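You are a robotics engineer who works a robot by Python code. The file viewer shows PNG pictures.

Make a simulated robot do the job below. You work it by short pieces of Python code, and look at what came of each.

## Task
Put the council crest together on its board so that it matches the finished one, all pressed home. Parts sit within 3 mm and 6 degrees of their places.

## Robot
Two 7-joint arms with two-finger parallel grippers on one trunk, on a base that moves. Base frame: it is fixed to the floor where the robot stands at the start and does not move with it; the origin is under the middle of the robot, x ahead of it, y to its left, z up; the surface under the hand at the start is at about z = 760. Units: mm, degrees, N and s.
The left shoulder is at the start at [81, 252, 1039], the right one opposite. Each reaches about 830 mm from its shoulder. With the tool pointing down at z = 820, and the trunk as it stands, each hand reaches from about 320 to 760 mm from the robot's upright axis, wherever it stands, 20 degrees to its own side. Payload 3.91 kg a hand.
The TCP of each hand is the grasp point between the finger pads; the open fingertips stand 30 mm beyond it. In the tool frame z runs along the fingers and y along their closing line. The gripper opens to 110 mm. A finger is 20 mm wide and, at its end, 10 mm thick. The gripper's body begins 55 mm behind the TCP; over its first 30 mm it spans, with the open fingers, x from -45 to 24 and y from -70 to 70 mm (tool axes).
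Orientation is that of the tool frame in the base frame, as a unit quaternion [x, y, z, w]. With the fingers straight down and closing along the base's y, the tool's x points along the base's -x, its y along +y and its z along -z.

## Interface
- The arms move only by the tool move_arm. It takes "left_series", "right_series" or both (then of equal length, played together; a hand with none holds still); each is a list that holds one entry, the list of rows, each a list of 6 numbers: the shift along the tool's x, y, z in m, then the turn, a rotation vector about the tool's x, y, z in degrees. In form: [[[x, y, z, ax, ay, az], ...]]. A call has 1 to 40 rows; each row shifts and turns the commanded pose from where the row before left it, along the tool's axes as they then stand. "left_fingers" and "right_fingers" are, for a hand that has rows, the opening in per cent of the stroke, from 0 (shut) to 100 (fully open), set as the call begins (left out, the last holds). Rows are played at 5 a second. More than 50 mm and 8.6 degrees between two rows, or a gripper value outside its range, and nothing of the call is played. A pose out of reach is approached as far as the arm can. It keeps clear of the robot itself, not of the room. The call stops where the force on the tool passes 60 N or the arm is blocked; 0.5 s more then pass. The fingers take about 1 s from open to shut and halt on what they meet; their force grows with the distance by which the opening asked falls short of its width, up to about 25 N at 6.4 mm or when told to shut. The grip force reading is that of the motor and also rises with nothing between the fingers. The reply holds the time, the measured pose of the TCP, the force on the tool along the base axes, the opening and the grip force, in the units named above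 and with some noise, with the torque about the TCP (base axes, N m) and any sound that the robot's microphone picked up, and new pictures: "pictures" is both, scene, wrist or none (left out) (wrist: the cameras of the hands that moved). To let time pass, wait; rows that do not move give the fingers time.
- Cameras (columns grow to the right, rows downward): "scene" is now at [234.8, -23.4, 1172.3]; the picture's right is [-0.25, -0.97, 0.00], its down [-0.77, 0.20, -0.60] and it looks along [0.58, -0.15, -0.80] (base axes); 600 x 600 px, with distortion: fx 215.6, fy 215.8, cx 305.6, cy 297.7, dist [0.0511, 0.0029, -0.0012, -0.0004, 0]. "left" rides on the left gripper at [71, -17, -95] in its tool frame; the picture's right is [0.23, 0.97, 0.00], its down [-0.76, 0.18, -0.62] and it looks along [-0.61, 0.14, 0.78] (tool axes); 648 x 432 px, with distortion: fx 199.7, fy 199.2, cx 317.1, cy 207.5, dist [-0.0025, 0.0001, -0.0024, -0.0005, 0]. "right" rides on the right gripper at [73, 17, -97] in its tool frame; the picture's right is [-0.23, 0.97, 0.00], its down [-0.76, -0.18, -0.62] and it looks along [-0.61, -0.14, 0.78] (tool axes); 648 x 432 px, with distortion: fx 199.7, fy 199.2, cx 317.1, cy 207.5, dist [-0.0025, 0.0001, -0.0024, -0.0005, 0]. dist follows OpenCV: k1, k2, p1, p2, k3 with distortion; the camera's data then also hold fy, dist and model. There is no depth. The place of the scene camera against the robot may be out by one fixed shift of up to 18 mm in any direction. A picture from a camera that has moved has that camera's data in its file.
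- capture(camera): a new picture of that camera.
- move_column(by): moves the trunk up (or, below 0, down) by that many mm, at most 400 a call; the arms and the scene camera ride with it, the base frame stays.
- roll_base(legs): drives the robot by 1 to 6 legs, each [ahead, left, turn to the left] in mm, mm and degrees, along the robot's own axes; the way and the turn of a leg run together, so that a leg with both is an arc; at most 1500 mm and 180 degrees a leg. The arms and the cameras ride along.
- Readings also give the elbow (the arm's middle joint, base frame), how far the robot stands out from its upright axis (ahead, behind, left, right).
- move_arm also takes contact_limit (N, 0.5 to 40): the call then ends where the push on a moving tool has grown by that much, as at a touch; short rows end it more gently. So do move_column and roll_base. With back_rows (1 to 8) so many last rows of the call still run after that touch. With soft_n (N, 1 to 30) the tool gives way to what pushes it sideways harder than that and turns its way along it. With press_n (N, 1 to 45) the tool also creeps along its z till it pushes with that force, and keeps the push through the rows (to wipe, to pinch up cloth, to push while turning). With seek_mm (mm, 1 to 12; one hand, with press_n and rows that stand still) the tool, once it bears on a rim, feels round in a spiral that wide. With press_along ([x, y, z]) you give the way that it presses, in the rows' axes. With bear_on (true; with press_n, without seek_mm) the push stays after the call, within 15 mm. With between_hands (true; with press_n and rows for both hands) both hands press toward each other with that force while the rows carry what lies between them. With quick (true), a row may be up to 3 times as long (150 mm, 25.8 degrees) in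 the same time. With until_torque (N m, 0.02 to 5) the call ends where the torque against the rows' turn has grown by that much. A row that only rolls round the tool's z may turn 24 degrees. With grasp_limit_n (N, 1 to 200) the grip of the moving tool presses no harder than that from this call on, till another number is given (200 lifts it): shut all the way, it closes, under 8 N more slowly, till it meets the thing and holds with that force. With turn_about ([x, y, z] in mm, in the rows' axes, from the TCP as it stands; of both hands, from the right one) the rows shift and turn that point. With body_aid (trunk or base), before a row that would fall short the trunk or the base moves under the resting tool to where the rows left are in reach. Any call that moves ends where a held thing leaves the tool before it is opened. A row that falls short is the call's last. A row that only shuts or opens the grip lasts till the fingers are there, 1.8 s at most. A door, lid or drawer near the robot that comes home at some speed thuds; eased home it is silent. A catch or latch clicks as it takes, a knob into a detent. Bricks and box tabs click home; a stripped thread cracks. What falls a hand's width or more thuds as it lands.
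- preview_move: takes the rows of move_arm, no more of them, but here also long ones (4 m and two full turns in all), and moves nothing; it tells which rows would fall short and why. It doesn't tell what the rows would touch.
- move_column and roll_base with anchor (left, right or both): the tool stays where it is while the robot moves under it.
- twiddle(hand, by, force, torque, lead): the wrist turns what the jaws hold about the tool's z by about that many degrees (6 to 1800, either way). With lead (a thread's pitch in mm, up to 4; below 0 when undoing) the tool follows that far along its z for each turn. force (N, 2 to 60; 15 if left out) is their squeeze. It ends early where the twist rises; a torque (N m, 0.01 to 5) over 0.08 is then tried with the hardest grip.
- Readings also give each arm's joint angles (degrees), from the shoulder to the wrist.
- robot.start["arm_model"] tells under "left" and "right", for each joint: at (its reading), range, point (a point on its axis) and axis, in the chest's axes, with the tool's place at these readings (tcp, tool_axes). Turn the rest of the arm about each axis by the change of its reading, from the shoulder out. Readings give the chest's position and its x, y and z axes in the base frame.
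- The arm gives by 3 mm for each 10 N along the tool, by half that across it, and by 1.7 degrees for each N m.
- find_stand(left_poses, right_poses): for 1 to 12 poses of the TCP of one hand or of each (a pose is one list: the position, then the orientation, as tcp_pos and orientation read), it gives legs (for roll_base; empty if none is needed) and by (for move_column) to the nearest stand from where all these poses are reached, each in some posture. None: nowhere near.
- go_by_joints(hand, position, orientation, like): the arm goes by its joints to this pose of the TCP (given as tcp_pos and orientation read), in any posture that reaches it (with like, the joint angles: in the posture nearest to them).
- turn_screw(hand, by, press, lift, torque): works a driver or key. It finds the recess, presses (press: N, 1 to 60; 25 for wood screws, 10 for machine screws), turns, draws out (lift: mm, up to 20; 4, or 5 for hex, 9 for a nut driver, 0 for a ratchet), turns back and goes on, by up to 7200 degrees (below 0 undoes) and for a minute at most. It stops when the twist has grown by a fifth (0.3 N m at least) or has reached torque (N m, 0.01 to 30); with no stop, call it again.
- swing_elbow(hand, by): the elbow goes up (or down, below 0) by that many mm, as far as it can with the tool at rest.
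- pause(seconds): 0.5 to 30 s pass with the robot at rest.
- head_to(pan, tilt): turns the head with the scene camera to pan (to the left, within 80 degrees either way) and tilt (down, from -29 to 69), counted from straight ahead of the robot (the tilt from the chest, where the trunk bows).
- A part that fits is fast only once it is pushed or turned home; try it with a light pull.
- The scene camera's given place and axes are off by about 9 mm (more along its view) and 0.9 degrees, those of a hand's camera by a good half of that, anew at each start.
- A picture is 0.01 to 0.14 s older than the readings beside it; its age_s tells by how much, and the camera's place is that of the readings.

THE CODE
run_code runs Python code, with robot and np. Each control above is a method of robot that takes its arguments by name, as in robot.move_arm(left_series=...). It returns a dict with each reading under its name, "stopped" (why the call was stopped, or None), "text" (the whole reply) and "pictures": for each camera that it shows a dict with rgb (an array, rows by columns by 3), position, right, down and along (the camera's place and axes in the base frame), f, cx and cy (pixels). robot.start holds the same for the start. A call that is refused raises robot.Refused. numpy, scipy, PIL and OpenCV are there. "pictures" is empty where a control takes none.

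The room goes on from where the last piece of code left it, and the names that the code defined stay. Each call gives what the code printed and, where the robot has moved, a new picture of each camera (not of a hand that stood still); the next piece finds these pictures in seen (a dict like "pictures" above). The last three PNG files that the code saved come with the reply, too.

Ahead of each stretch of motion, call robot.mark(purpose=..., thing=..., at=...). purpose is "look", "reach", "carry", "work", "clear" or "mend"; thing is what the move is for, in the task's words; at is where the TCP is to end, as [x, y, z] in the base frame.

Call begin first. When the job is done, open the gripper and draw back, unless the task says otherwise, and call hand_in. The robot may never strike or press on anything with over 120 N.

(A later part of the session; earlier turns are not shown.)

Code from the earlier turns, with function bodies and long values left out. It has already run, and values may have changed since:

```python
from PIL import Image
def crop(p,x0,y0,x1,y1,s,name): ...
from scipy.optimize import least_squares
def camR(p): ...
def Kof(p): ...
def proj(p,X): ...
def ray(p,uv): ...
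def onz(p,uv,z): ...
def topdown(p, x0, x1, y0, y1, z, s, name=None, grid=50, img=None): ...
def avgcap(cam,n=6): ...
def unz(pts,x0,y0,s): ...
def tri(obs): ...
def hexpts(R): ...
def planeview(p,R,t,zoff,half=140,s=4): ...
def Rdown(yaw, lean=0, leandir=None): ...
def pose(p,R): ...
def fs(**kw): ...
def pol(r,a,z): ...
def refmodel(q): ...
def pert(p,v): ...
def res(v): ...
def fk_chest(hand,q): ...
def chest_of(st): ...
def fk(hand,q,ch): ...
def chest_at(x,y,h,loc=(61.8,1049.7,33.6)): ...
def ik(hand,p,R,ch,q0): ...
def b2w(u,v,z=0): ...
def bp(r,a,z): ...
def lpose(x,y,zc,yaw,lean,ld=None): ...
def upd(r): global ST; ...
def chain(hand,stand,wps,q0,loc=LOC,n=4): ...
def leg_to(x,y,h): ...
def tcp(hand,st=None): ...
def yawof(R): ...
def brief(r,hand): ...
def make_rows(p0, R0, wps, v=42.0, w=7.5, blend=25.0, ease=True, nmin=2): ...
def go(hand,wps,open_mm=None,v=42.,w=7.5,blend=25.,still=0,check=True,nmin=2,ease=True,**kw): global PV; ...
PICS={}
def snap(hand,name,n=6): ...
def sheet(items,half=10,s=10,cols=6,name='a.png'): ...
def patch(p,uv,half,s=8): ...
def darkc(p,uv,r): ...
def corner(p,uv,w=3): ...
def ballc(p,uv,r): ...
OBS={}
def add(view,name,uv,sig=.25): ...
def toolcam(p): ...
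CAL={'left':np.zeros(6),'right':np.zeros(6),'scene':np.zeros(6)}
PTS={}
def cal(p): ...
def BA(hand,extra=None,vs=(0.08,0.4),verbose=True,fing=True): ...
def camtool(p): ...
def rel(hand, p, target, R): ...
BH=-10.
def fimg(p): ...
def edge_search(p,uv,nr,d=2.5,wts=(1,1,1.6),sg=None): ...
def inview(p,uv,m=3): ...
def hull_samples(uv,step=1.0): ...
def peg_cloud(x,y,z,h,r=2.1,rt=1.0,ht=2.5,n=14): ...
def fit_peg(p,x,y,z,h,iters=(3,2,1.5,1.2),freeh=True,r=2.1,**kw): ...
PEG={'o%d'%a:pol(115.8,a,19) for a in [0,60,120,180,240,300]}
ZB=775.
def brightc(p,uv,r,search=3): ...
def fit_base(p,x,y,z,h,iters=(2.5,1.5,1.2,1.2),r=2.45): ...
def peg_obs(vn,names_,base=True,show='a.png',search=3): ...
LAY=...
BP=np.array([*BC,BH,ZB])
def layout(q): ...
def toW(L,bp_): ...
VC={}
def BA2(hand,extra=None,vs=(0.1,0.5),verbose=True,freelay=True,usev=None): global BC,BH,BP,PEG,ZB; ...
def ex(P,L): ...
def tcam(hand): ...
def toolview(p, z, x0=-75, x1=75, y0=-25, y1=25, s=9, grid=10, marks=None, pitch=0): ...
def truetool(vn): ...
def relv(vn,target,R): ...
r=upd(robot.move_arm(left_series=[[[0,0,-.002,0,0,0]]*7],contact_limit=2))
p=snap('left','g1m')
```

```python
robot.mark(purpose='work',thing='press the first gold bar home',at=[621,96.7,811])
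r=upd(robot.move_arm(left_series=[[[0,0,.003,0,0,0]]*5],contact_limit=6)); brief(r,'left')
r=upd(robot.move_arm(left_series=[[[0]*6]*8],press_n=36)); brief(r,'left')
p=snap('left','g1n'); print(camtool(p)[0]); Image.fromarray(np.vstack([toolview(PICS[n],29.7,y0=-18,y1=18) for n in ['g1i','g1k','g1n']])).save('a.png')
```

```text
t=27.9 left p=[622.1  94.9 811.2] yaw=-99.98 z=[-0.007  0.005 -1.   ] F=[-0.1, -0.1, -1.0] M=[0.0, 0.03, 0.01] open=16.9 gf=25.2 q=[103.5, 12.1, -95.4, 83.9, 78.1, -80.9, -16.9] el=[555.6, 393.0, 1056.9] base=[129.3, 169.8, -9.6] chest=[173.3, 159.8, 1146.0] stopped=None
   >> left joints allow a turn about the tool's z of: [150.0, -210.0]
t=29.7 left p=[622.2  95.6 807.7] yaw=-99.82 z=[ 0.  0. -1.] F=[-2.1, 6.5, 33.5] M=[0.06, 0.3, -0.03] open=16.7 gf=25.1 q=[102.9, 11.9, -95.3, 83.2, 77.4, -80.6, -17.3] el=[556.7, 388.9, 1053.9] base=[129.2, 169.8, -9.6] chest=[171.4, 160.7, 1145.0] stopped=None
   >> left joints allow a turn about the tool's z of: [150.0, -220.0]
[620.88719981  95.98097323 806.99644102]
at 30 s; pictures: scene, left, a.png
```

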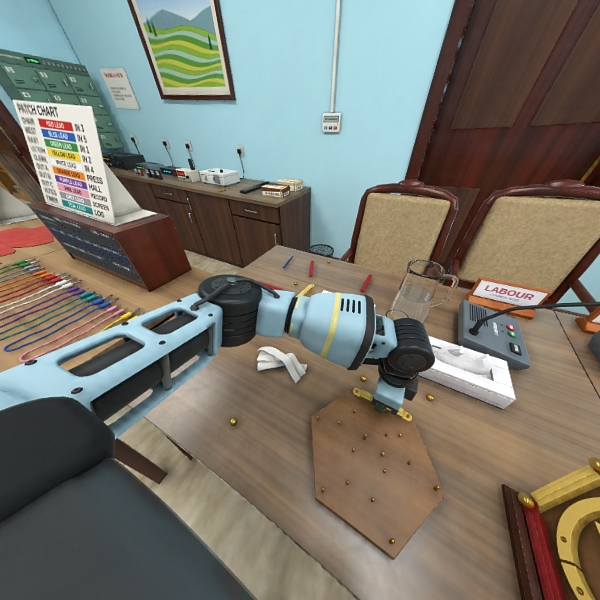

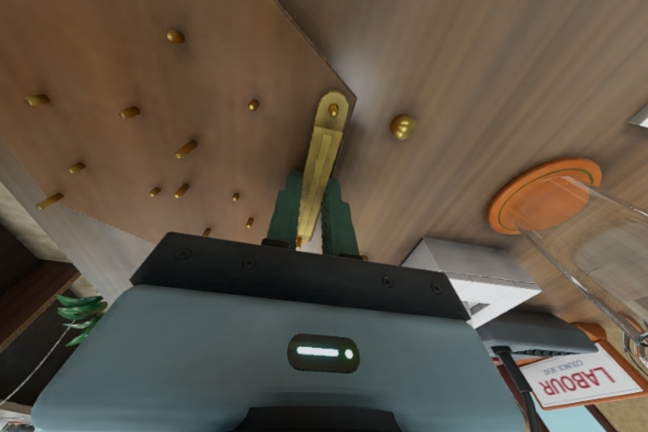

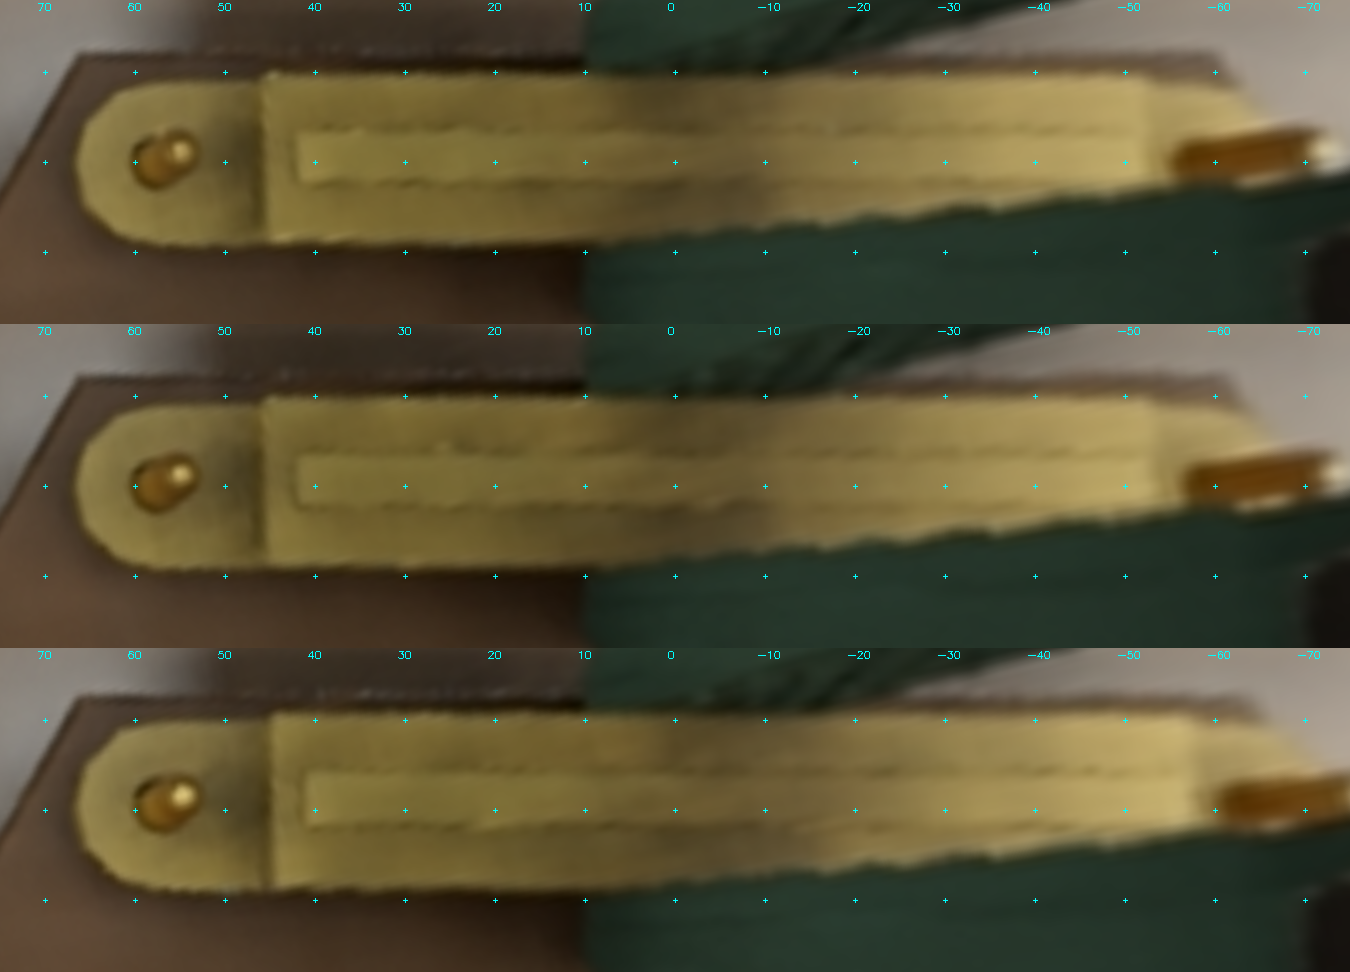

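```python
robot.mark(purpose='work',thing='light pull on the first gold bar',at=[621,96.7,809])
r=upd(robot.move_arm(left_series=[[[0,0,-.004,0,0,0]]*3+[[0]*6]*2])); brief(r,'left')
p=snap('left','g1o'); print(camtool(p)[0])
```

```text
t=30.8 left p=[622.3  95.6 807.7] yaw=-99.82 z=[-0.003  0.    -1.   ] F=[-0.5, -0.2, 9.3] M=[-0.02, -0.09, 0.01] open=16.7 gf=25.1 q=[102.9, 12.1, -95.1, 83.8, 77.2, -80.8, -16.9] el=[556.2, 394.6, 1056.6] base=[129.3, 169.7, -9.6] chest=[173.3, 159.5, 1145.6] stopped=None
   >> left joints allow a turn about the tool's z of: [150.0, -210.0]
[620.94795724  95.96585748 807.10606392]
at 31 s; pictures: scene
```

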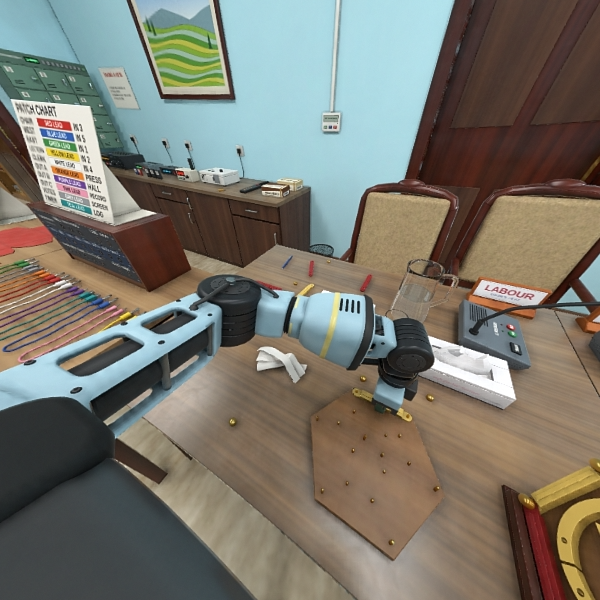

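```python
r=upd(robot.move_arm(left_series=[[[0,0,-.0019,0,0,0]]*3+[[0]*6]*3])); brief(r,'left')
p=snap('left','g1q'); print(camtool(p)[0]); Image.fromarray(np.vstack([toolview(PICS[n],26,y0=-18,y1=18) for n in ['g1n','g1o','g1q']])).save('a.png')
```

```text
t=32.1 left p=[622.2  96.1 808.1] yaw=-99.82 z=[-0.005  0.003 -1.   ] F=[-0.3, -0.9, -0.1] M=[-0.06, 0.01, 0.0] open=16.7 gf=25.2 q=[102.8, 12.1, -94.9, 83.8, 77.5, -81.1, -17.1] el=[556.2, 394.6, 1056.6] base=[129.3, 169.8, -9.6] chest=[173.1, 159.9, 1146.0] stopped=None
   >> left joints allow a turn about the tool's z of: [150.0, -210.0]
[620.79379349  96.80686311 808.69016025]
at 32 s; pictures: scene, a.png
```

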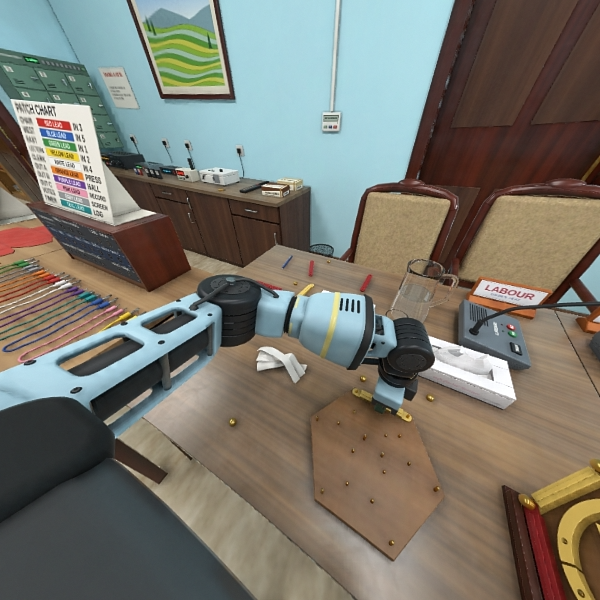

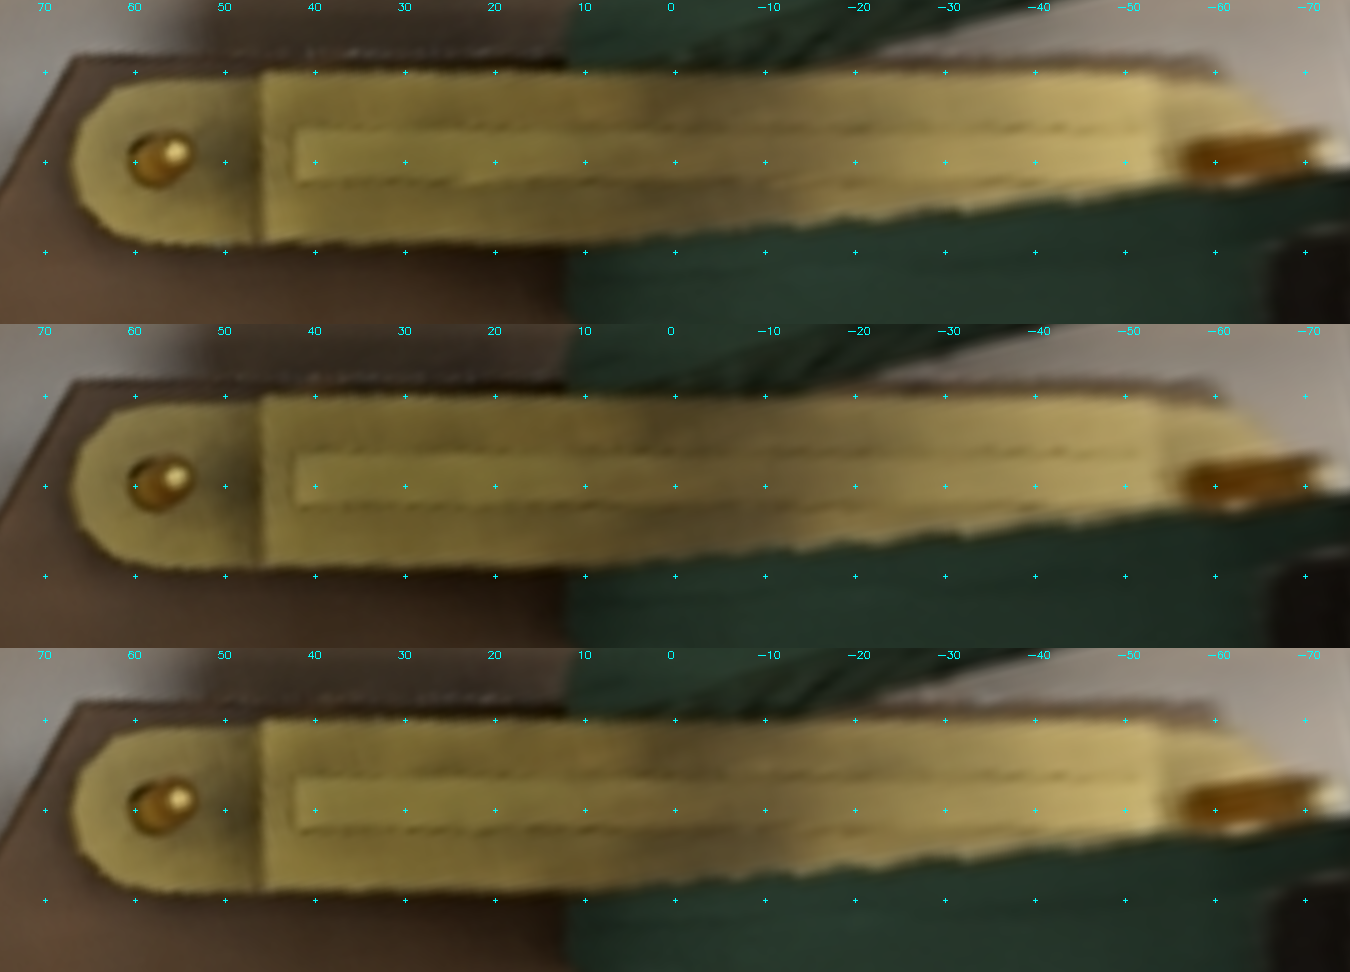

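```python
def go(hand,wps,open_mm=None,v=42.,w=7.5,blend=25.,still=0,pre=0,check=True,nmin=2,ease=True,start=None,**kw):
    global PV
    p0,R0=start or tcp(hand); rows=[[0.]*6]*pre+make_rows(p0,R0,wps,v,w,blend,ease,nmin)+[[0.]*6]*still
    if check:
        PV=robot.preview_move(**{hand+'_series':[rows]})
        if check=='only': print(len(rows),PV['text']); return
        if not PV['text'].startswith('every row is in reach'): raise RuntimeError(PV['text'])
    a={hand+'_series':[rows]}
    if open_mm is not None: a[hand+'_fingers']=float(open_mm/110*100)
    r=upd(robot.move_arm(**a,**kw)); brief(r,hand); return r
def mark(purpose,thing,at): robot.mark(purpose=purpose,thing=thing,at=[round(float(x),1) for x in at])
mark('work','seat the first gold bar',[621,96.7,807])
r=upd(robot.move_arm(left_series=[[[0,0,.0015,0,0,0]]*2])); brief(r,'left')
p0,R0=tcp('left')
mark('clear','first gold bar',p0+[0,0,50])
go('left',[(p0+[0,0,52],Rdown(-99.6))],open_mm=36,pre=2,v=25)
p=snap('left','g1r'); crop(p,40,0,440,270,3,'a.png')
c=(PTS['g2a']+PTS['g2b'])/2; d=PTS['g2b']-PTS['g2a']; yaw=np.degrees(np.arctan2(d[1],d[0])); print(c,yaw)
mark('reach','second gold bar',[c[0],c[1],792])
go('left',[([690,330,885],Rdown(-55)),([c[0],c[1],865],Rdown(yaw)),([c[0],c[1],815],Rdown(yaw))],blend=40)
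p=snap('left','g2h'); print(camtool(p)[0],yawof(camtool(p)[1])); topdown(cal(p),660,840,480,600,763.6,6,'b.png',20)
```

```text
t=32.8 left p=[622.3  96.1 807.8] yaw=-99.82 z=[-0.004  0.002 -1.   ] F=[-1.3, 1.5, 7.7] M=[-0.04, -0.03, -0.04] open=16.8 gf=25.1 q=[102.8, 12.1, -94.9, 83.7, 77.3, -81.0, -17.1] el=[556.8, 394.0, 1051.1] base=[129.3, 169.8, -9.6] chest=[172.7, 160.1, 1146.1] stopped=None
   >> left joints allow a turn about the tool's z of: [150.0, -210.0]
t=35.2 left p=[620.1  97.7 858.6] yaw=-99.49 z=[-0.004  0.002 -1.   ] F=[0.5, -0.6, 0.2] M=[-0.01, 0.04, -0.02] open=35.9 gf=0.0 q=[106.5, 13.3, -91.5, 87.2, 80.5, -85.8, -15.4] el=[559.0, 397.9, 1075.7] base=[129.3, 169.8, -9.6] chest=[173.0, 159.9, 1146.0] stopped=None
   >> left joints allow a turn about the tool's z of: [150.0, -190.0]
[740.54497071 539.97951563 763.68743253] -9.581315578234735
t=38.9 left p=[741.2 539.  814.9] yaw=-9.40 z=[-0.003 -0.008 -1.   ] F=[-0.9, 0.2, 0.5] M=[-0.01, -0.01, -0.01] open=35.9 gf=0.1 q=[100.8, 59.9, -88.8, 75.7, 85.6, -75.5, 16.4] el=[462.2, 642.7, 1078.9] base=[129.3, 169.8, -9.6] chest=[172.9, 160.9, 1143.6] stopped=None
   >> left joints allow a turn about the tool's z of: [180.0, -150.0]
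[740.30966174 540.38046217 814.29385   ] -9.26672119180806
at 39 s; pictures: scene, left, a.png, b.png
```

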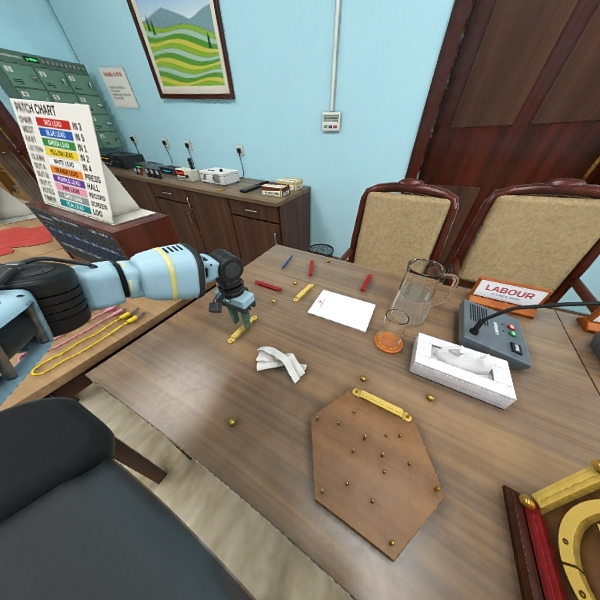

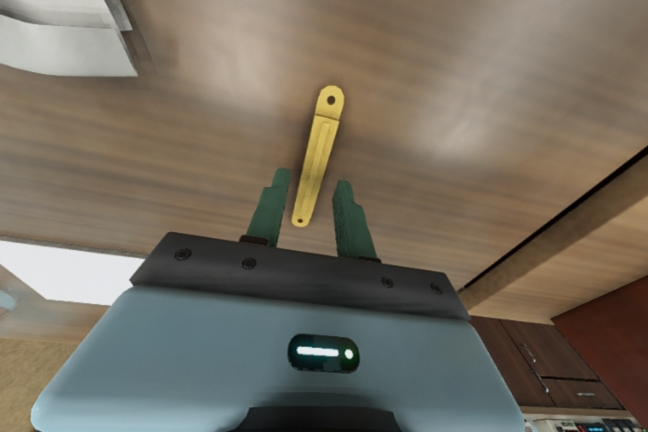

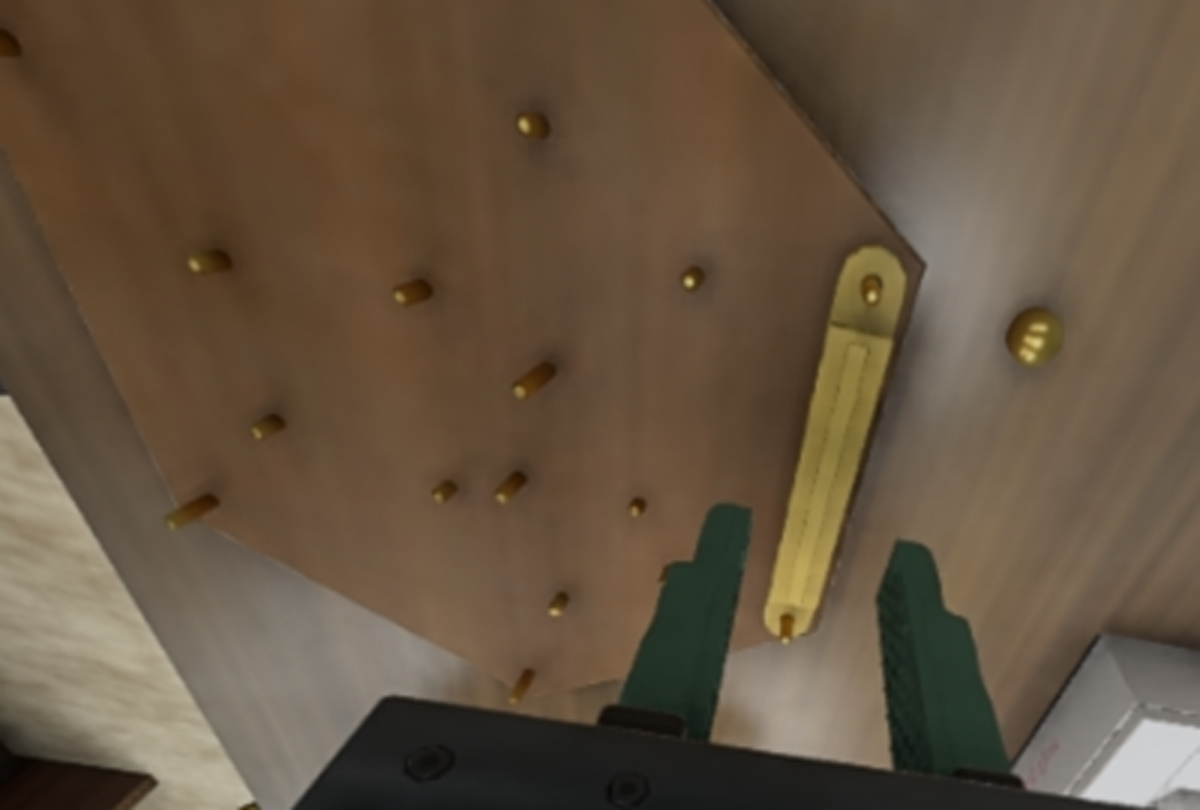

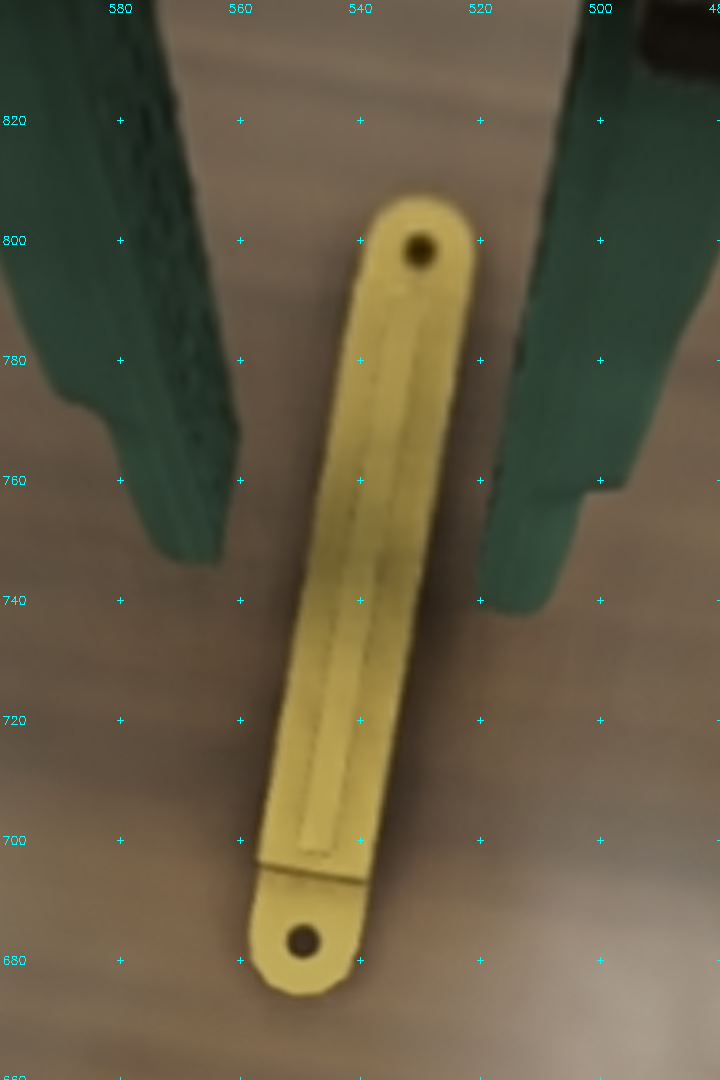

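```python
p=PICS['g2h']
for n,r in [('g2a',4.3),('g2b',2.8)]:
    uv=proj(cal(p),PTS[n])[0]; u2=darkc(p,uv,r); add('g2h',n,u2,.15); print(n,u2-uv)
it=peg_obs('g1r',['r168','r132','r252','r288','o300','gL','gT','bT','bL','sun','r12','o0'])
it+=peg_obs('g1i',['r168','r132','r252','r288','o300','gL','gT','bT','bL','sun','r48'])
s=BA2('left',ex)
c=(PTS['g2a']+PTS['g2b'])/2; d=PTS['g2b']-PTS['g2a']; yaw=np.degrees(np.arctan2(d[1],d[0])); print(c,yaw)
def grip(hand,n=4,**kw):
    r=upd(robot.move_arm(**{hand+'_series':[[[0.]*6]*n],hand+'_fingers':0},**kw)); brief(r,hand); return r
go('left',[relv('g2h',[c[0],c[1],792],Rdown(yaw))],v=10)
grip('left')
p=snap('left','g2c'); print(camtool(p)[0])
mid=toW(pol(LAY['R']*np.cos(np.pi/6),210,0),BP)[0]; Rt=Rdown(BH+30); pt=mid+[0,0,33]; print(pt)
mark('carry','second gold bar',pt)
p0,R0=tcp('left')
go('left',[(p0+[0,0,85],Rdown(yaw+3)),(pt+[0,0,62],Rt),(pt+[0,0,26],Rt)],blend=40)
p=snap('left','g2p',10); print(camtool(p)[0],yawof(camtool(p)[1])); crop(p,40,0,640,290,2,'a.png')
Image.fromarray(np.vstack([toolview(PICS[n],28.4,y0=-18,y1=18) for n in ['g2c','g2p']])).save('b.png')
```

```text
g2a [-0.25025748 -0.61385624]
g2b [-0.33679084  0.08373368]
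cal [  0.1   -0.2    0.08   3.68  -3.69 -14.46   9.49  30.02   0.7 ] sd [0.08 0.07 0.07 0.23 0.5  0.82 0.15 0.7  0.2 ] rms 0.5
cam in tool [  83.12  -15.91 -104.31]
board [521.8  113.46  -9.68 776.85] [0.38 0.41 0.1  0.97]
{'R': (115.79, 0.25), 'Rr': (72.88, 0.19), 'da': (41.99, 0.04), 'Rc': (130.92, 0.38), 'ho': (16.43, 0.27), 'hr': (8.86, 0.17), 'gTu': (-13.96, 0.15), 'gTv': (13.94, 0.14), 'gTh': (20.11, 0.38), 'gLu': (-27.92, 0.14), 'gLv': (-18.01, 0.14), 'gLh': (11.32, 0.35), 'bTu': (23.95, 0.2), 'bTv': (2.94, 0.15), 'bTh': (14.39, 0.38), 'bLu': (32.91, 0.21), 'bLv': (-20.02, 0.16), 'bLh': (7.74, 0.37), 'sunu': (24.06, 0.22), 'sunv': (41.86, 0.19), 'sunh': (5.86, 0.51)}
A0left [-0.04 -0.1  -0.04  0.2  -0.2  -0.03] rms px 0.14 worst o60_t 0.42
A1left [ 0.06 -0.04 -0.02  0.08  0.12  0.1 ] rms px 0.23 worst o180_t 0.53
A2left [ 0.05  0.05 -0.   -0.07  0.1  -0.01] rms px 0.12 worst o120_t 0.42
g1c [ 0.03  0.01 -0.03 -0.13  0.23  0.02] rms px 0.01 worst g2b 0.02
g1d [-0.01  0.04  0.03  0.4  -0.24  0.39] rms px 0.03 worst g2b 0.05
g1h [ 0.01  0.02  0.07 -0.45  0.2  -0.4 ] rms px 0.06 worst bNear 0.12
g1i [ 0.02 -0.06 -0.01  0.04 -0.02  0.43] rms px 0.39 worst r252_t 1.58
g1p [-0.02  0.05  0.01 -0.6   0.03  0.05] rms px 0.24 worst o300_t 0.64
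g1r [ 0.01  0.    0.01  0.84  0.17 -0.22] rms px 0.24 worst o300_t 0.86
g1w [-0.05  0.03  0.01 -0.22 -0.01 -0.42] rms px 0.29 worst c240 1.12
g2h [-0.01 -0.01  0.01 -0.02 -0.02  0.37] rms px 0.03 worst g2b 0.05
{'g1a': [645.5, 568.0, 763.7], 'g1b': [626.2, 453.9, 763.6], 'g2a': [683.3, 549.4, 763.8], 'g2b': [797.4, 530.0, 763.8], 'bNear': [483.3, 411.2, 762.3], 'b895': [899.3, 503.5, 762.5], 'pNL': [877.5, 361.0, 765.8], 'pFL': [1023.5, 340.8, 766.2], 'b690L': [683.7, 140.8, 761.6], 'b690R': [686.9, -19.3, 761.2], 'pNR': [849.3, 152.3, 765.4]}
[740.34088568 539.72450947 763.79466904] -9.648246893593894
t=40.2 left p=[742.4 537.9 790.7] yaw=-9.87 z=[ 0.004  0.004 -1.   ] F=[0.3, 0.1, -0.1] M=[0.04, 0.0, -0.03] open=35.9 gf=0.0 q=[98.5, 58.8, -89.1, 74.5, 84.2, -73.0, 16.2] el=[462.5, 639.0, 1073.6] base=[129.3, 169.8, -9.6] chest=[173.0, 160.9, 1143.7] stopped=None
   >> left joints allow a turn about the tool's z of: [180.0, -150.0]
t=41.6 left p=[742.4 537.9 790.7] yaw=-9.87 z=[ 0.004  0.004 -1.   ] F=[-0.2, 0.2, -0.1] M=[-0.01, -0.04, -0.02] open=16.9 gf=25.1 q=[98.5, 58.8, -89.1, 74.5, 84.2, -73.0, 16.2] el=[461.1, 638.5, 1075.1] base=[129.3, 169.8, -9.6] chest=[173.0, 160.8, 1143.7] stopped=None
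   >> left joints allow a turn about the tool's z of: [180.0, -150.0]
[739.91318139 539.31716796 792.36802139]
[486.98002398 207.49779846 809.85021092]
t=45.0 left p=[484.3 208.7 836.9] yaw=20.51 z=[-0.002 -0.    -1.   ] F=[-0.1, 0.7, 0.2] M=[0.02, -0.02, -0.01] open=16.9 gf=24.6 q=[98.6, 33.0, -92.7, 127.3, 70.3, -89.3, 124.8] el=[533.3, 512.9, 1042.8] base=[129.3, 169.8, -9.6] chest=[172.9, 160.8, 1143.8] stopped=None
   >> left joints allow a turn about the tool's z of: [300.0, -50.0]
[484.91573416 208.37883651 836.00932994] 20.360690416587573
at 45 s; pictures: scene, left, a.png, b.png
```

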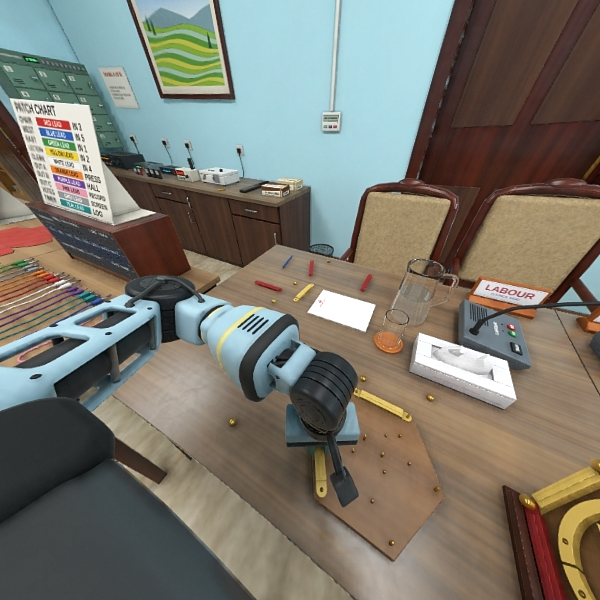

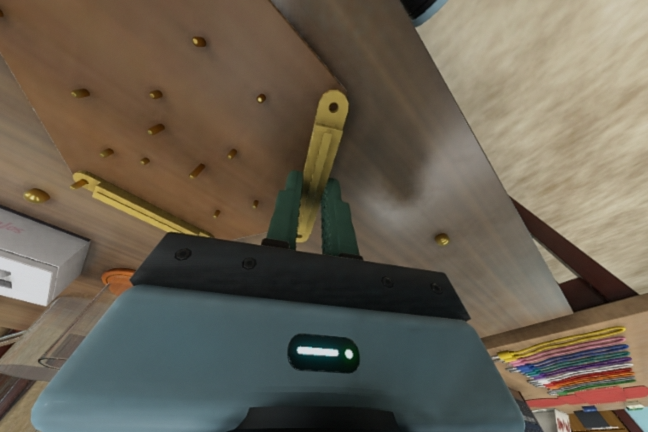

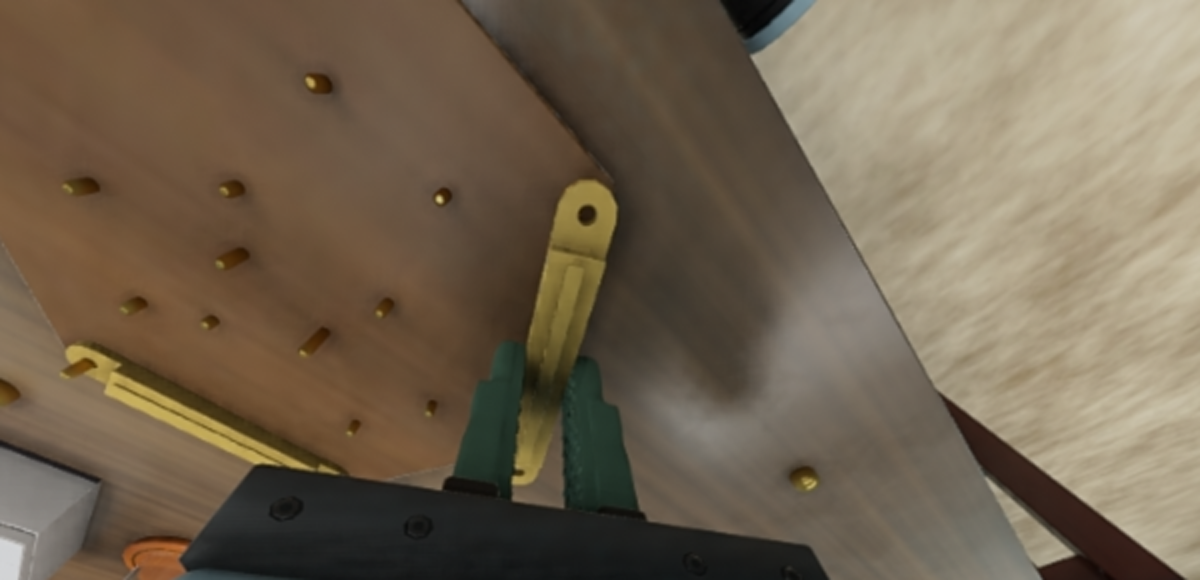

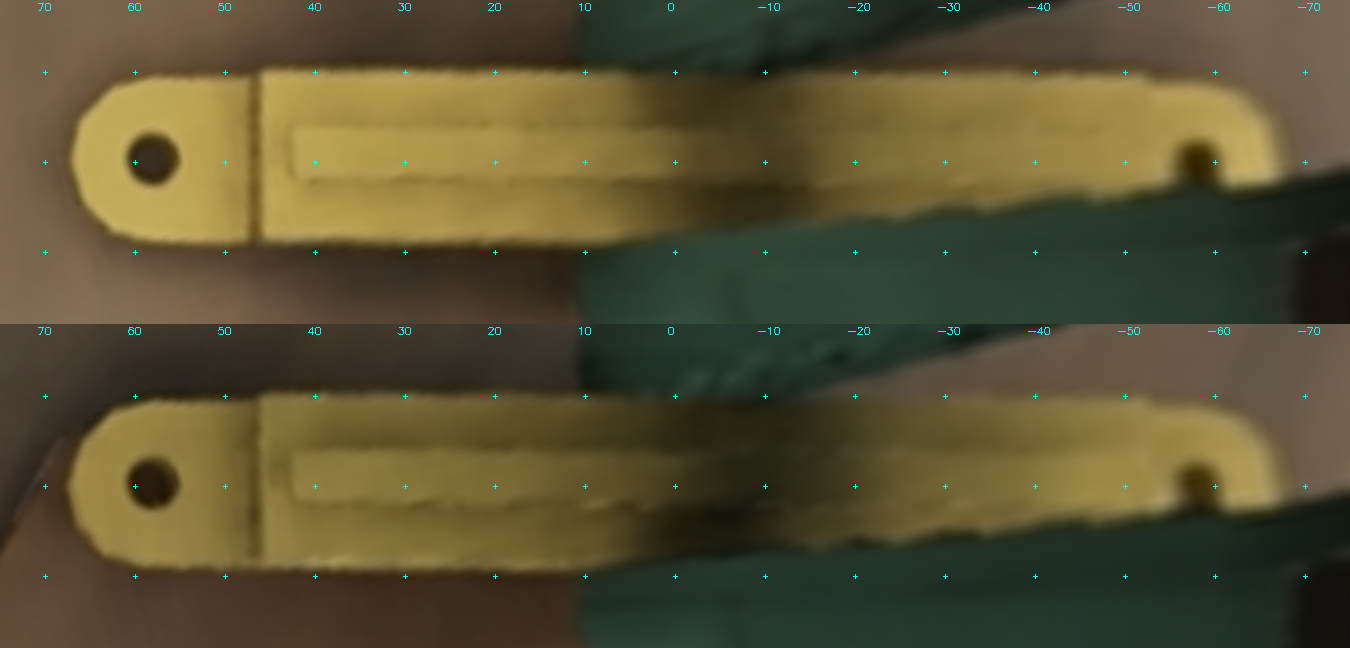

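```python
for k,v in dict(R=116,Rr=73,da=42,gTu=-14,gTv=14,gLu=-28,gLv=-18,bTu=24,bTv=3,bLu=33,bLv=-20,sunu=24,sunv=42,Rc=131.1).items(): LAY[k]=v
s=BA2('left',ex,freelay=False,verbose=False)
def solve_view(vn,sig=(1.5,1.5,.7,.15,.15,.4),extra=None,verbose=True):
    p=PICS[vn]; M=layout(LAY)[1]; M.update(EXTRA_M); ob={n:v for (w,n),v in OBS.items() if w==vn and n in M}
    X=toW([M[n] for n in ob],BP); uv=np.array([u for u,_ in ob.values()]); sg=np.array([s*(2 if n.endswith('_t') else 1) for n,(_,s) in ob.items()])
    Rc=camR(p); c0=CAL[p['hand']]
    def f(v):
        w=Rc.T@v[3:]; a=Rc.T@v[:3]
        o=[((proj(pert(p,c0+v),X)-uv)/sg[:,None]).ravel(),w/np.array(sig[:3]),a/np.array(sig[3:])]
        return np.concatenate(o)
    s=least_squares(f,VC.get(vn,np.zeros(6)),loss='soft_l1',f_scale=1.5); VC[vn]=s.x
    e=proj(pert(p,c0+s.x),X)-uv
    if verbose:
        print(vn,'shift',(Rc.T@s.x[3:]).round(2),'rot',(-Rc.T@s.x[:3]).round(2),'rms',np.sqrt((e**2).mean()).round(2),{n:float(np.linalg.norm(x).round(1)) for n,x in zip(ob,e) if np.linalg.norm(x)>.7})
        pc,R=truetool(vn); print('  true tool',pc.round(2),round(yawof(R),2),R.as_matrix()[:,2].round(4))
EXTRA_M={}
def calv(vn): return pert(PICS[vn],CAL[PICS[vn]['hand']]+VC.get(vn,np.zeros(6)))
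def peg_obs(vn,names_,base=True,search=2.5):
    p=PICS[vn]; items=[]; keep=CAL[p['hand']].copy(); CAL[p['hand']]=keep+VC.get(vn,np.zeros(6))
    try:
        for n in names_:
            u,v_,h=PEG[n]; X=b2w(u,v_,ZB); c=cal(p); dist=(X-c['position'])@c['along']; ex_=[]
            if base:
                v,e,q=fit_base(p,X[0],X[1],ZB,h); add(vn,n+'_b',proj(c,[v[0],v[1],ZB])[0],.3); X[:2]=v[:2]; ex_=[q]
            t0=proj(c,X+[0,0,h])[0]; t,con=brightc(p,t0,max(1.4*200/(dist-h),1.2),search); add(vn,n+'_t',t,.25 if con>25 else .5)
            items.append((f'{vn} {n} {con:.0f}',p,t,*ex_,t0))
    finally: CAL[p['hand']]=keep
    return items
def locate(vn,names_,show='a.png',**kw):
    peg_obs(vn,names_); solve_view(vn,verbose=False,**kw); it=peg_obs(vn,names_); solve_view(vn,**kw)
    if show: sheet(it,16,6,6,show)
locate('g2p',['r288','r252','r12','bL','bT','r48','sun','gT','gL','r132','r168'])
```

```text
cal [  0.1   -0.18   0.09   3.75  -3.67 -14.55   9.49  30.02   0.72] sd [0.07 0.07 0.07 0.22 0.5  0.81 0.15 0.7  0.2 ] rms 0.51
cam in tool [  83.17  -15.86 -104.4 ]
board [521.64 113.34  -9.7  776.68] [0.33 0.38 0.1  0.92]
{'R': (116.0, 0.02), 'Rr': (73.0, 0.02), 'da': (42.0, 0.02), 'Rc': (131.1, 0.02), 'ho': (16.43, 0.02), 'hr': (8.86, 0.02), 'gTu': (-14.0, 0.02), 'gTv': (14.0, 0.02), 'gTh': (20.11, 0.02), 'gLu': (-28.0, 0.02), 'gLv': (-18.0, 0.02), 'gLh': (11.32, 0.02), 'bTu': (24.0, 0.02), 'bTv': (3.0, 0.02), 'bTh': (14.39, 0.02), 'bLu': (33.0, 0.02), 'bLv': (-20.0, 0.02), 'bLh': (7.74, 0.02), 'sunu': (24.0, 0.02), 'sunv': (42.0, 0.02), 'sunh': (5.86, 0.02)}
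g2p shift [-0.72  0.35  0.56] rot [-0.03 -0.01  0.06] rms 0.18 {}
  true tool [484.17 208.74 836.55] 20.42 [-3.2e-03 -2.0e-04 -1.0e+00]
at 45 s; pictures: a.png
```

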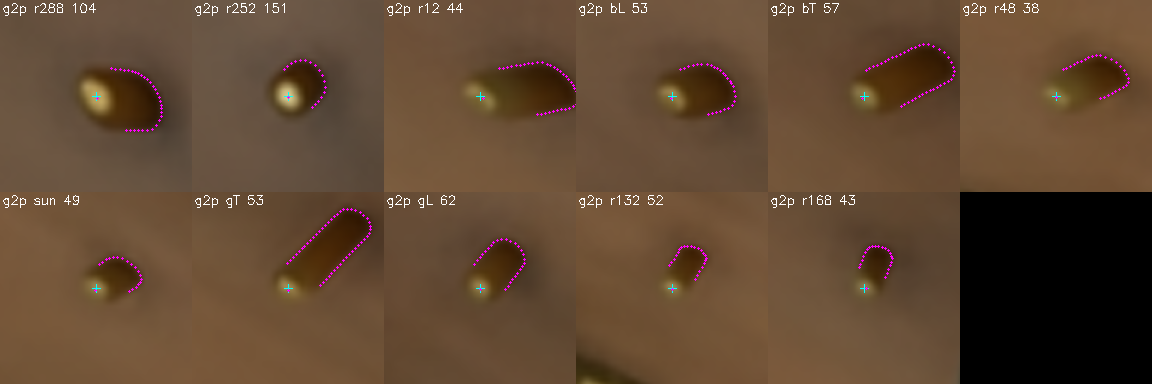

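```python
mid=toW(pol(LAY['R']*np.cos(np.pi/6),210,0),BP)[0]; Rt=Rdown(BH+30-.12); pt=mid-Rt.apply([0.05,.22,33.1]); print(pt)
mark('carry','second gold bar',pt)
r=go('left',[relv('g2p',pt+[0,0,22],Rt),relv('g2p',pt+[0,0,-6],Rt)],v=4.5,blend=2,contact_limit=13,still=2)
p=snap('left','g2i'); print(camtool(p)[0]); Image.fromarray(np.vstack([toolview(PICS[n],28.4,y0=-18,y1=18) for n in ['g2p','g2i']])).save('b.png')
```

```text
[486.90022091 207.36313722 809.78431284]
t=47.7 left p=[489.3 207.2 809.4] yaw=19.92 z=[-0.     0.002 -1.   ] F=[0.4, -0.4, -0.1] M=[0.02, -0.01, 0.01] open=16.9 gf=24.7 q=[95.8, 32.6, -94.5, 124.6, 66.3, -87.3, 122.8] el=[531.5, 512.9, 1029.4] base=[129.3, 169.7, -9.6] chest=[172.8, 160.9, 1143.8] stopped=stopped in row 11 (left hand): the force on the tool changed by as much as was asked; the commanded pose now lies on the row's line, as far along as the tool got
   >> left joints allow a turn about the tool's z of: [300.0, -60.0]
   >> stopped in row 11 (left hand): the force on the tool changed by as much as was asked; the commanded pose now lies on the row's line, as far along as the tool got
[488.33702032 207.68363682 809.69915772]
at 48 s; pictures: scene, left, b.png
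```

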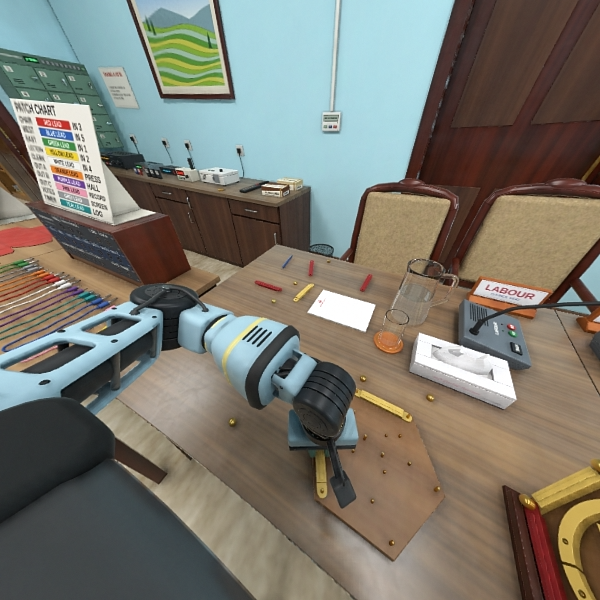

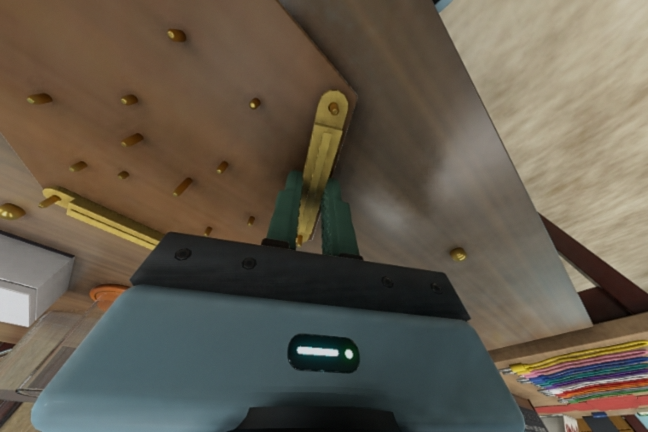

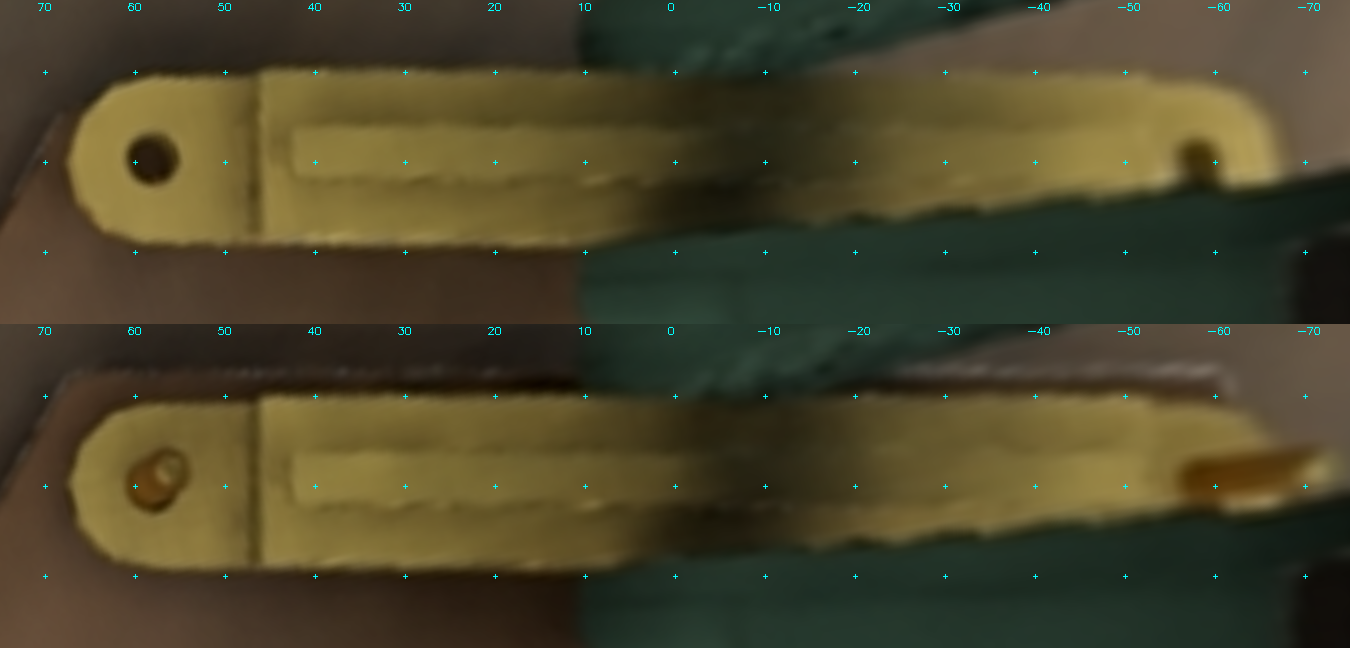

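```python
locate('g2i',['r288','r252','r12','bL','bT','r48','sun','gT','gL','r168'],show=None)
p0,R0=tcp('left')
mark('clear','second gold bar',p0+[0,0,80])
go('left',[(p0+[0,0,45],R0),(p0+[15,15,90],Rdown(8))],open_mm=36,pre=2,v=30)
p=snap('left','g2r'); crop(p,40,0,640,290,2,'a.png')
c=cal(PICS['A2left']); topdown(c,840,1280,120,660,765,2.5,'b.png',20)
topdown(cal(PICS['g1h']),840,1280,120,660,765,2.5,'c.png',20)
```

```text
g2i shift [-0.69  0.1  -0.44] rot [-0.1   0.06  0.04] rms 0.27 {'r288_t': 0.8}
  true tool [487.5  207.66 809.1 ] 20.06 [-0.0015  0.0014 -1.    ]
t=50.0 left p=[505.1 222.  898.6] yaw=8.15 z=[ 0.002 -0.006 -1.   ] F=[-0.4, -0.2, -0.7] M=[0.02, 0.01, 0.02] open=36.0 gf=0.1 q=[105.1, 36.4, -87.1, 129.0, 79.9, -92.5, 109.8] el=[537.7, 530.0, 1080.4] base=[129.3, 169.8, -9.6] chest=[173.3, 159.8, 1145.3] stopped=None
   >> left joints allow a turn about the tool's z of: [280.0, -60.0]
at 50 s; pictures: scene, left, a.png, b.png, c.png
```

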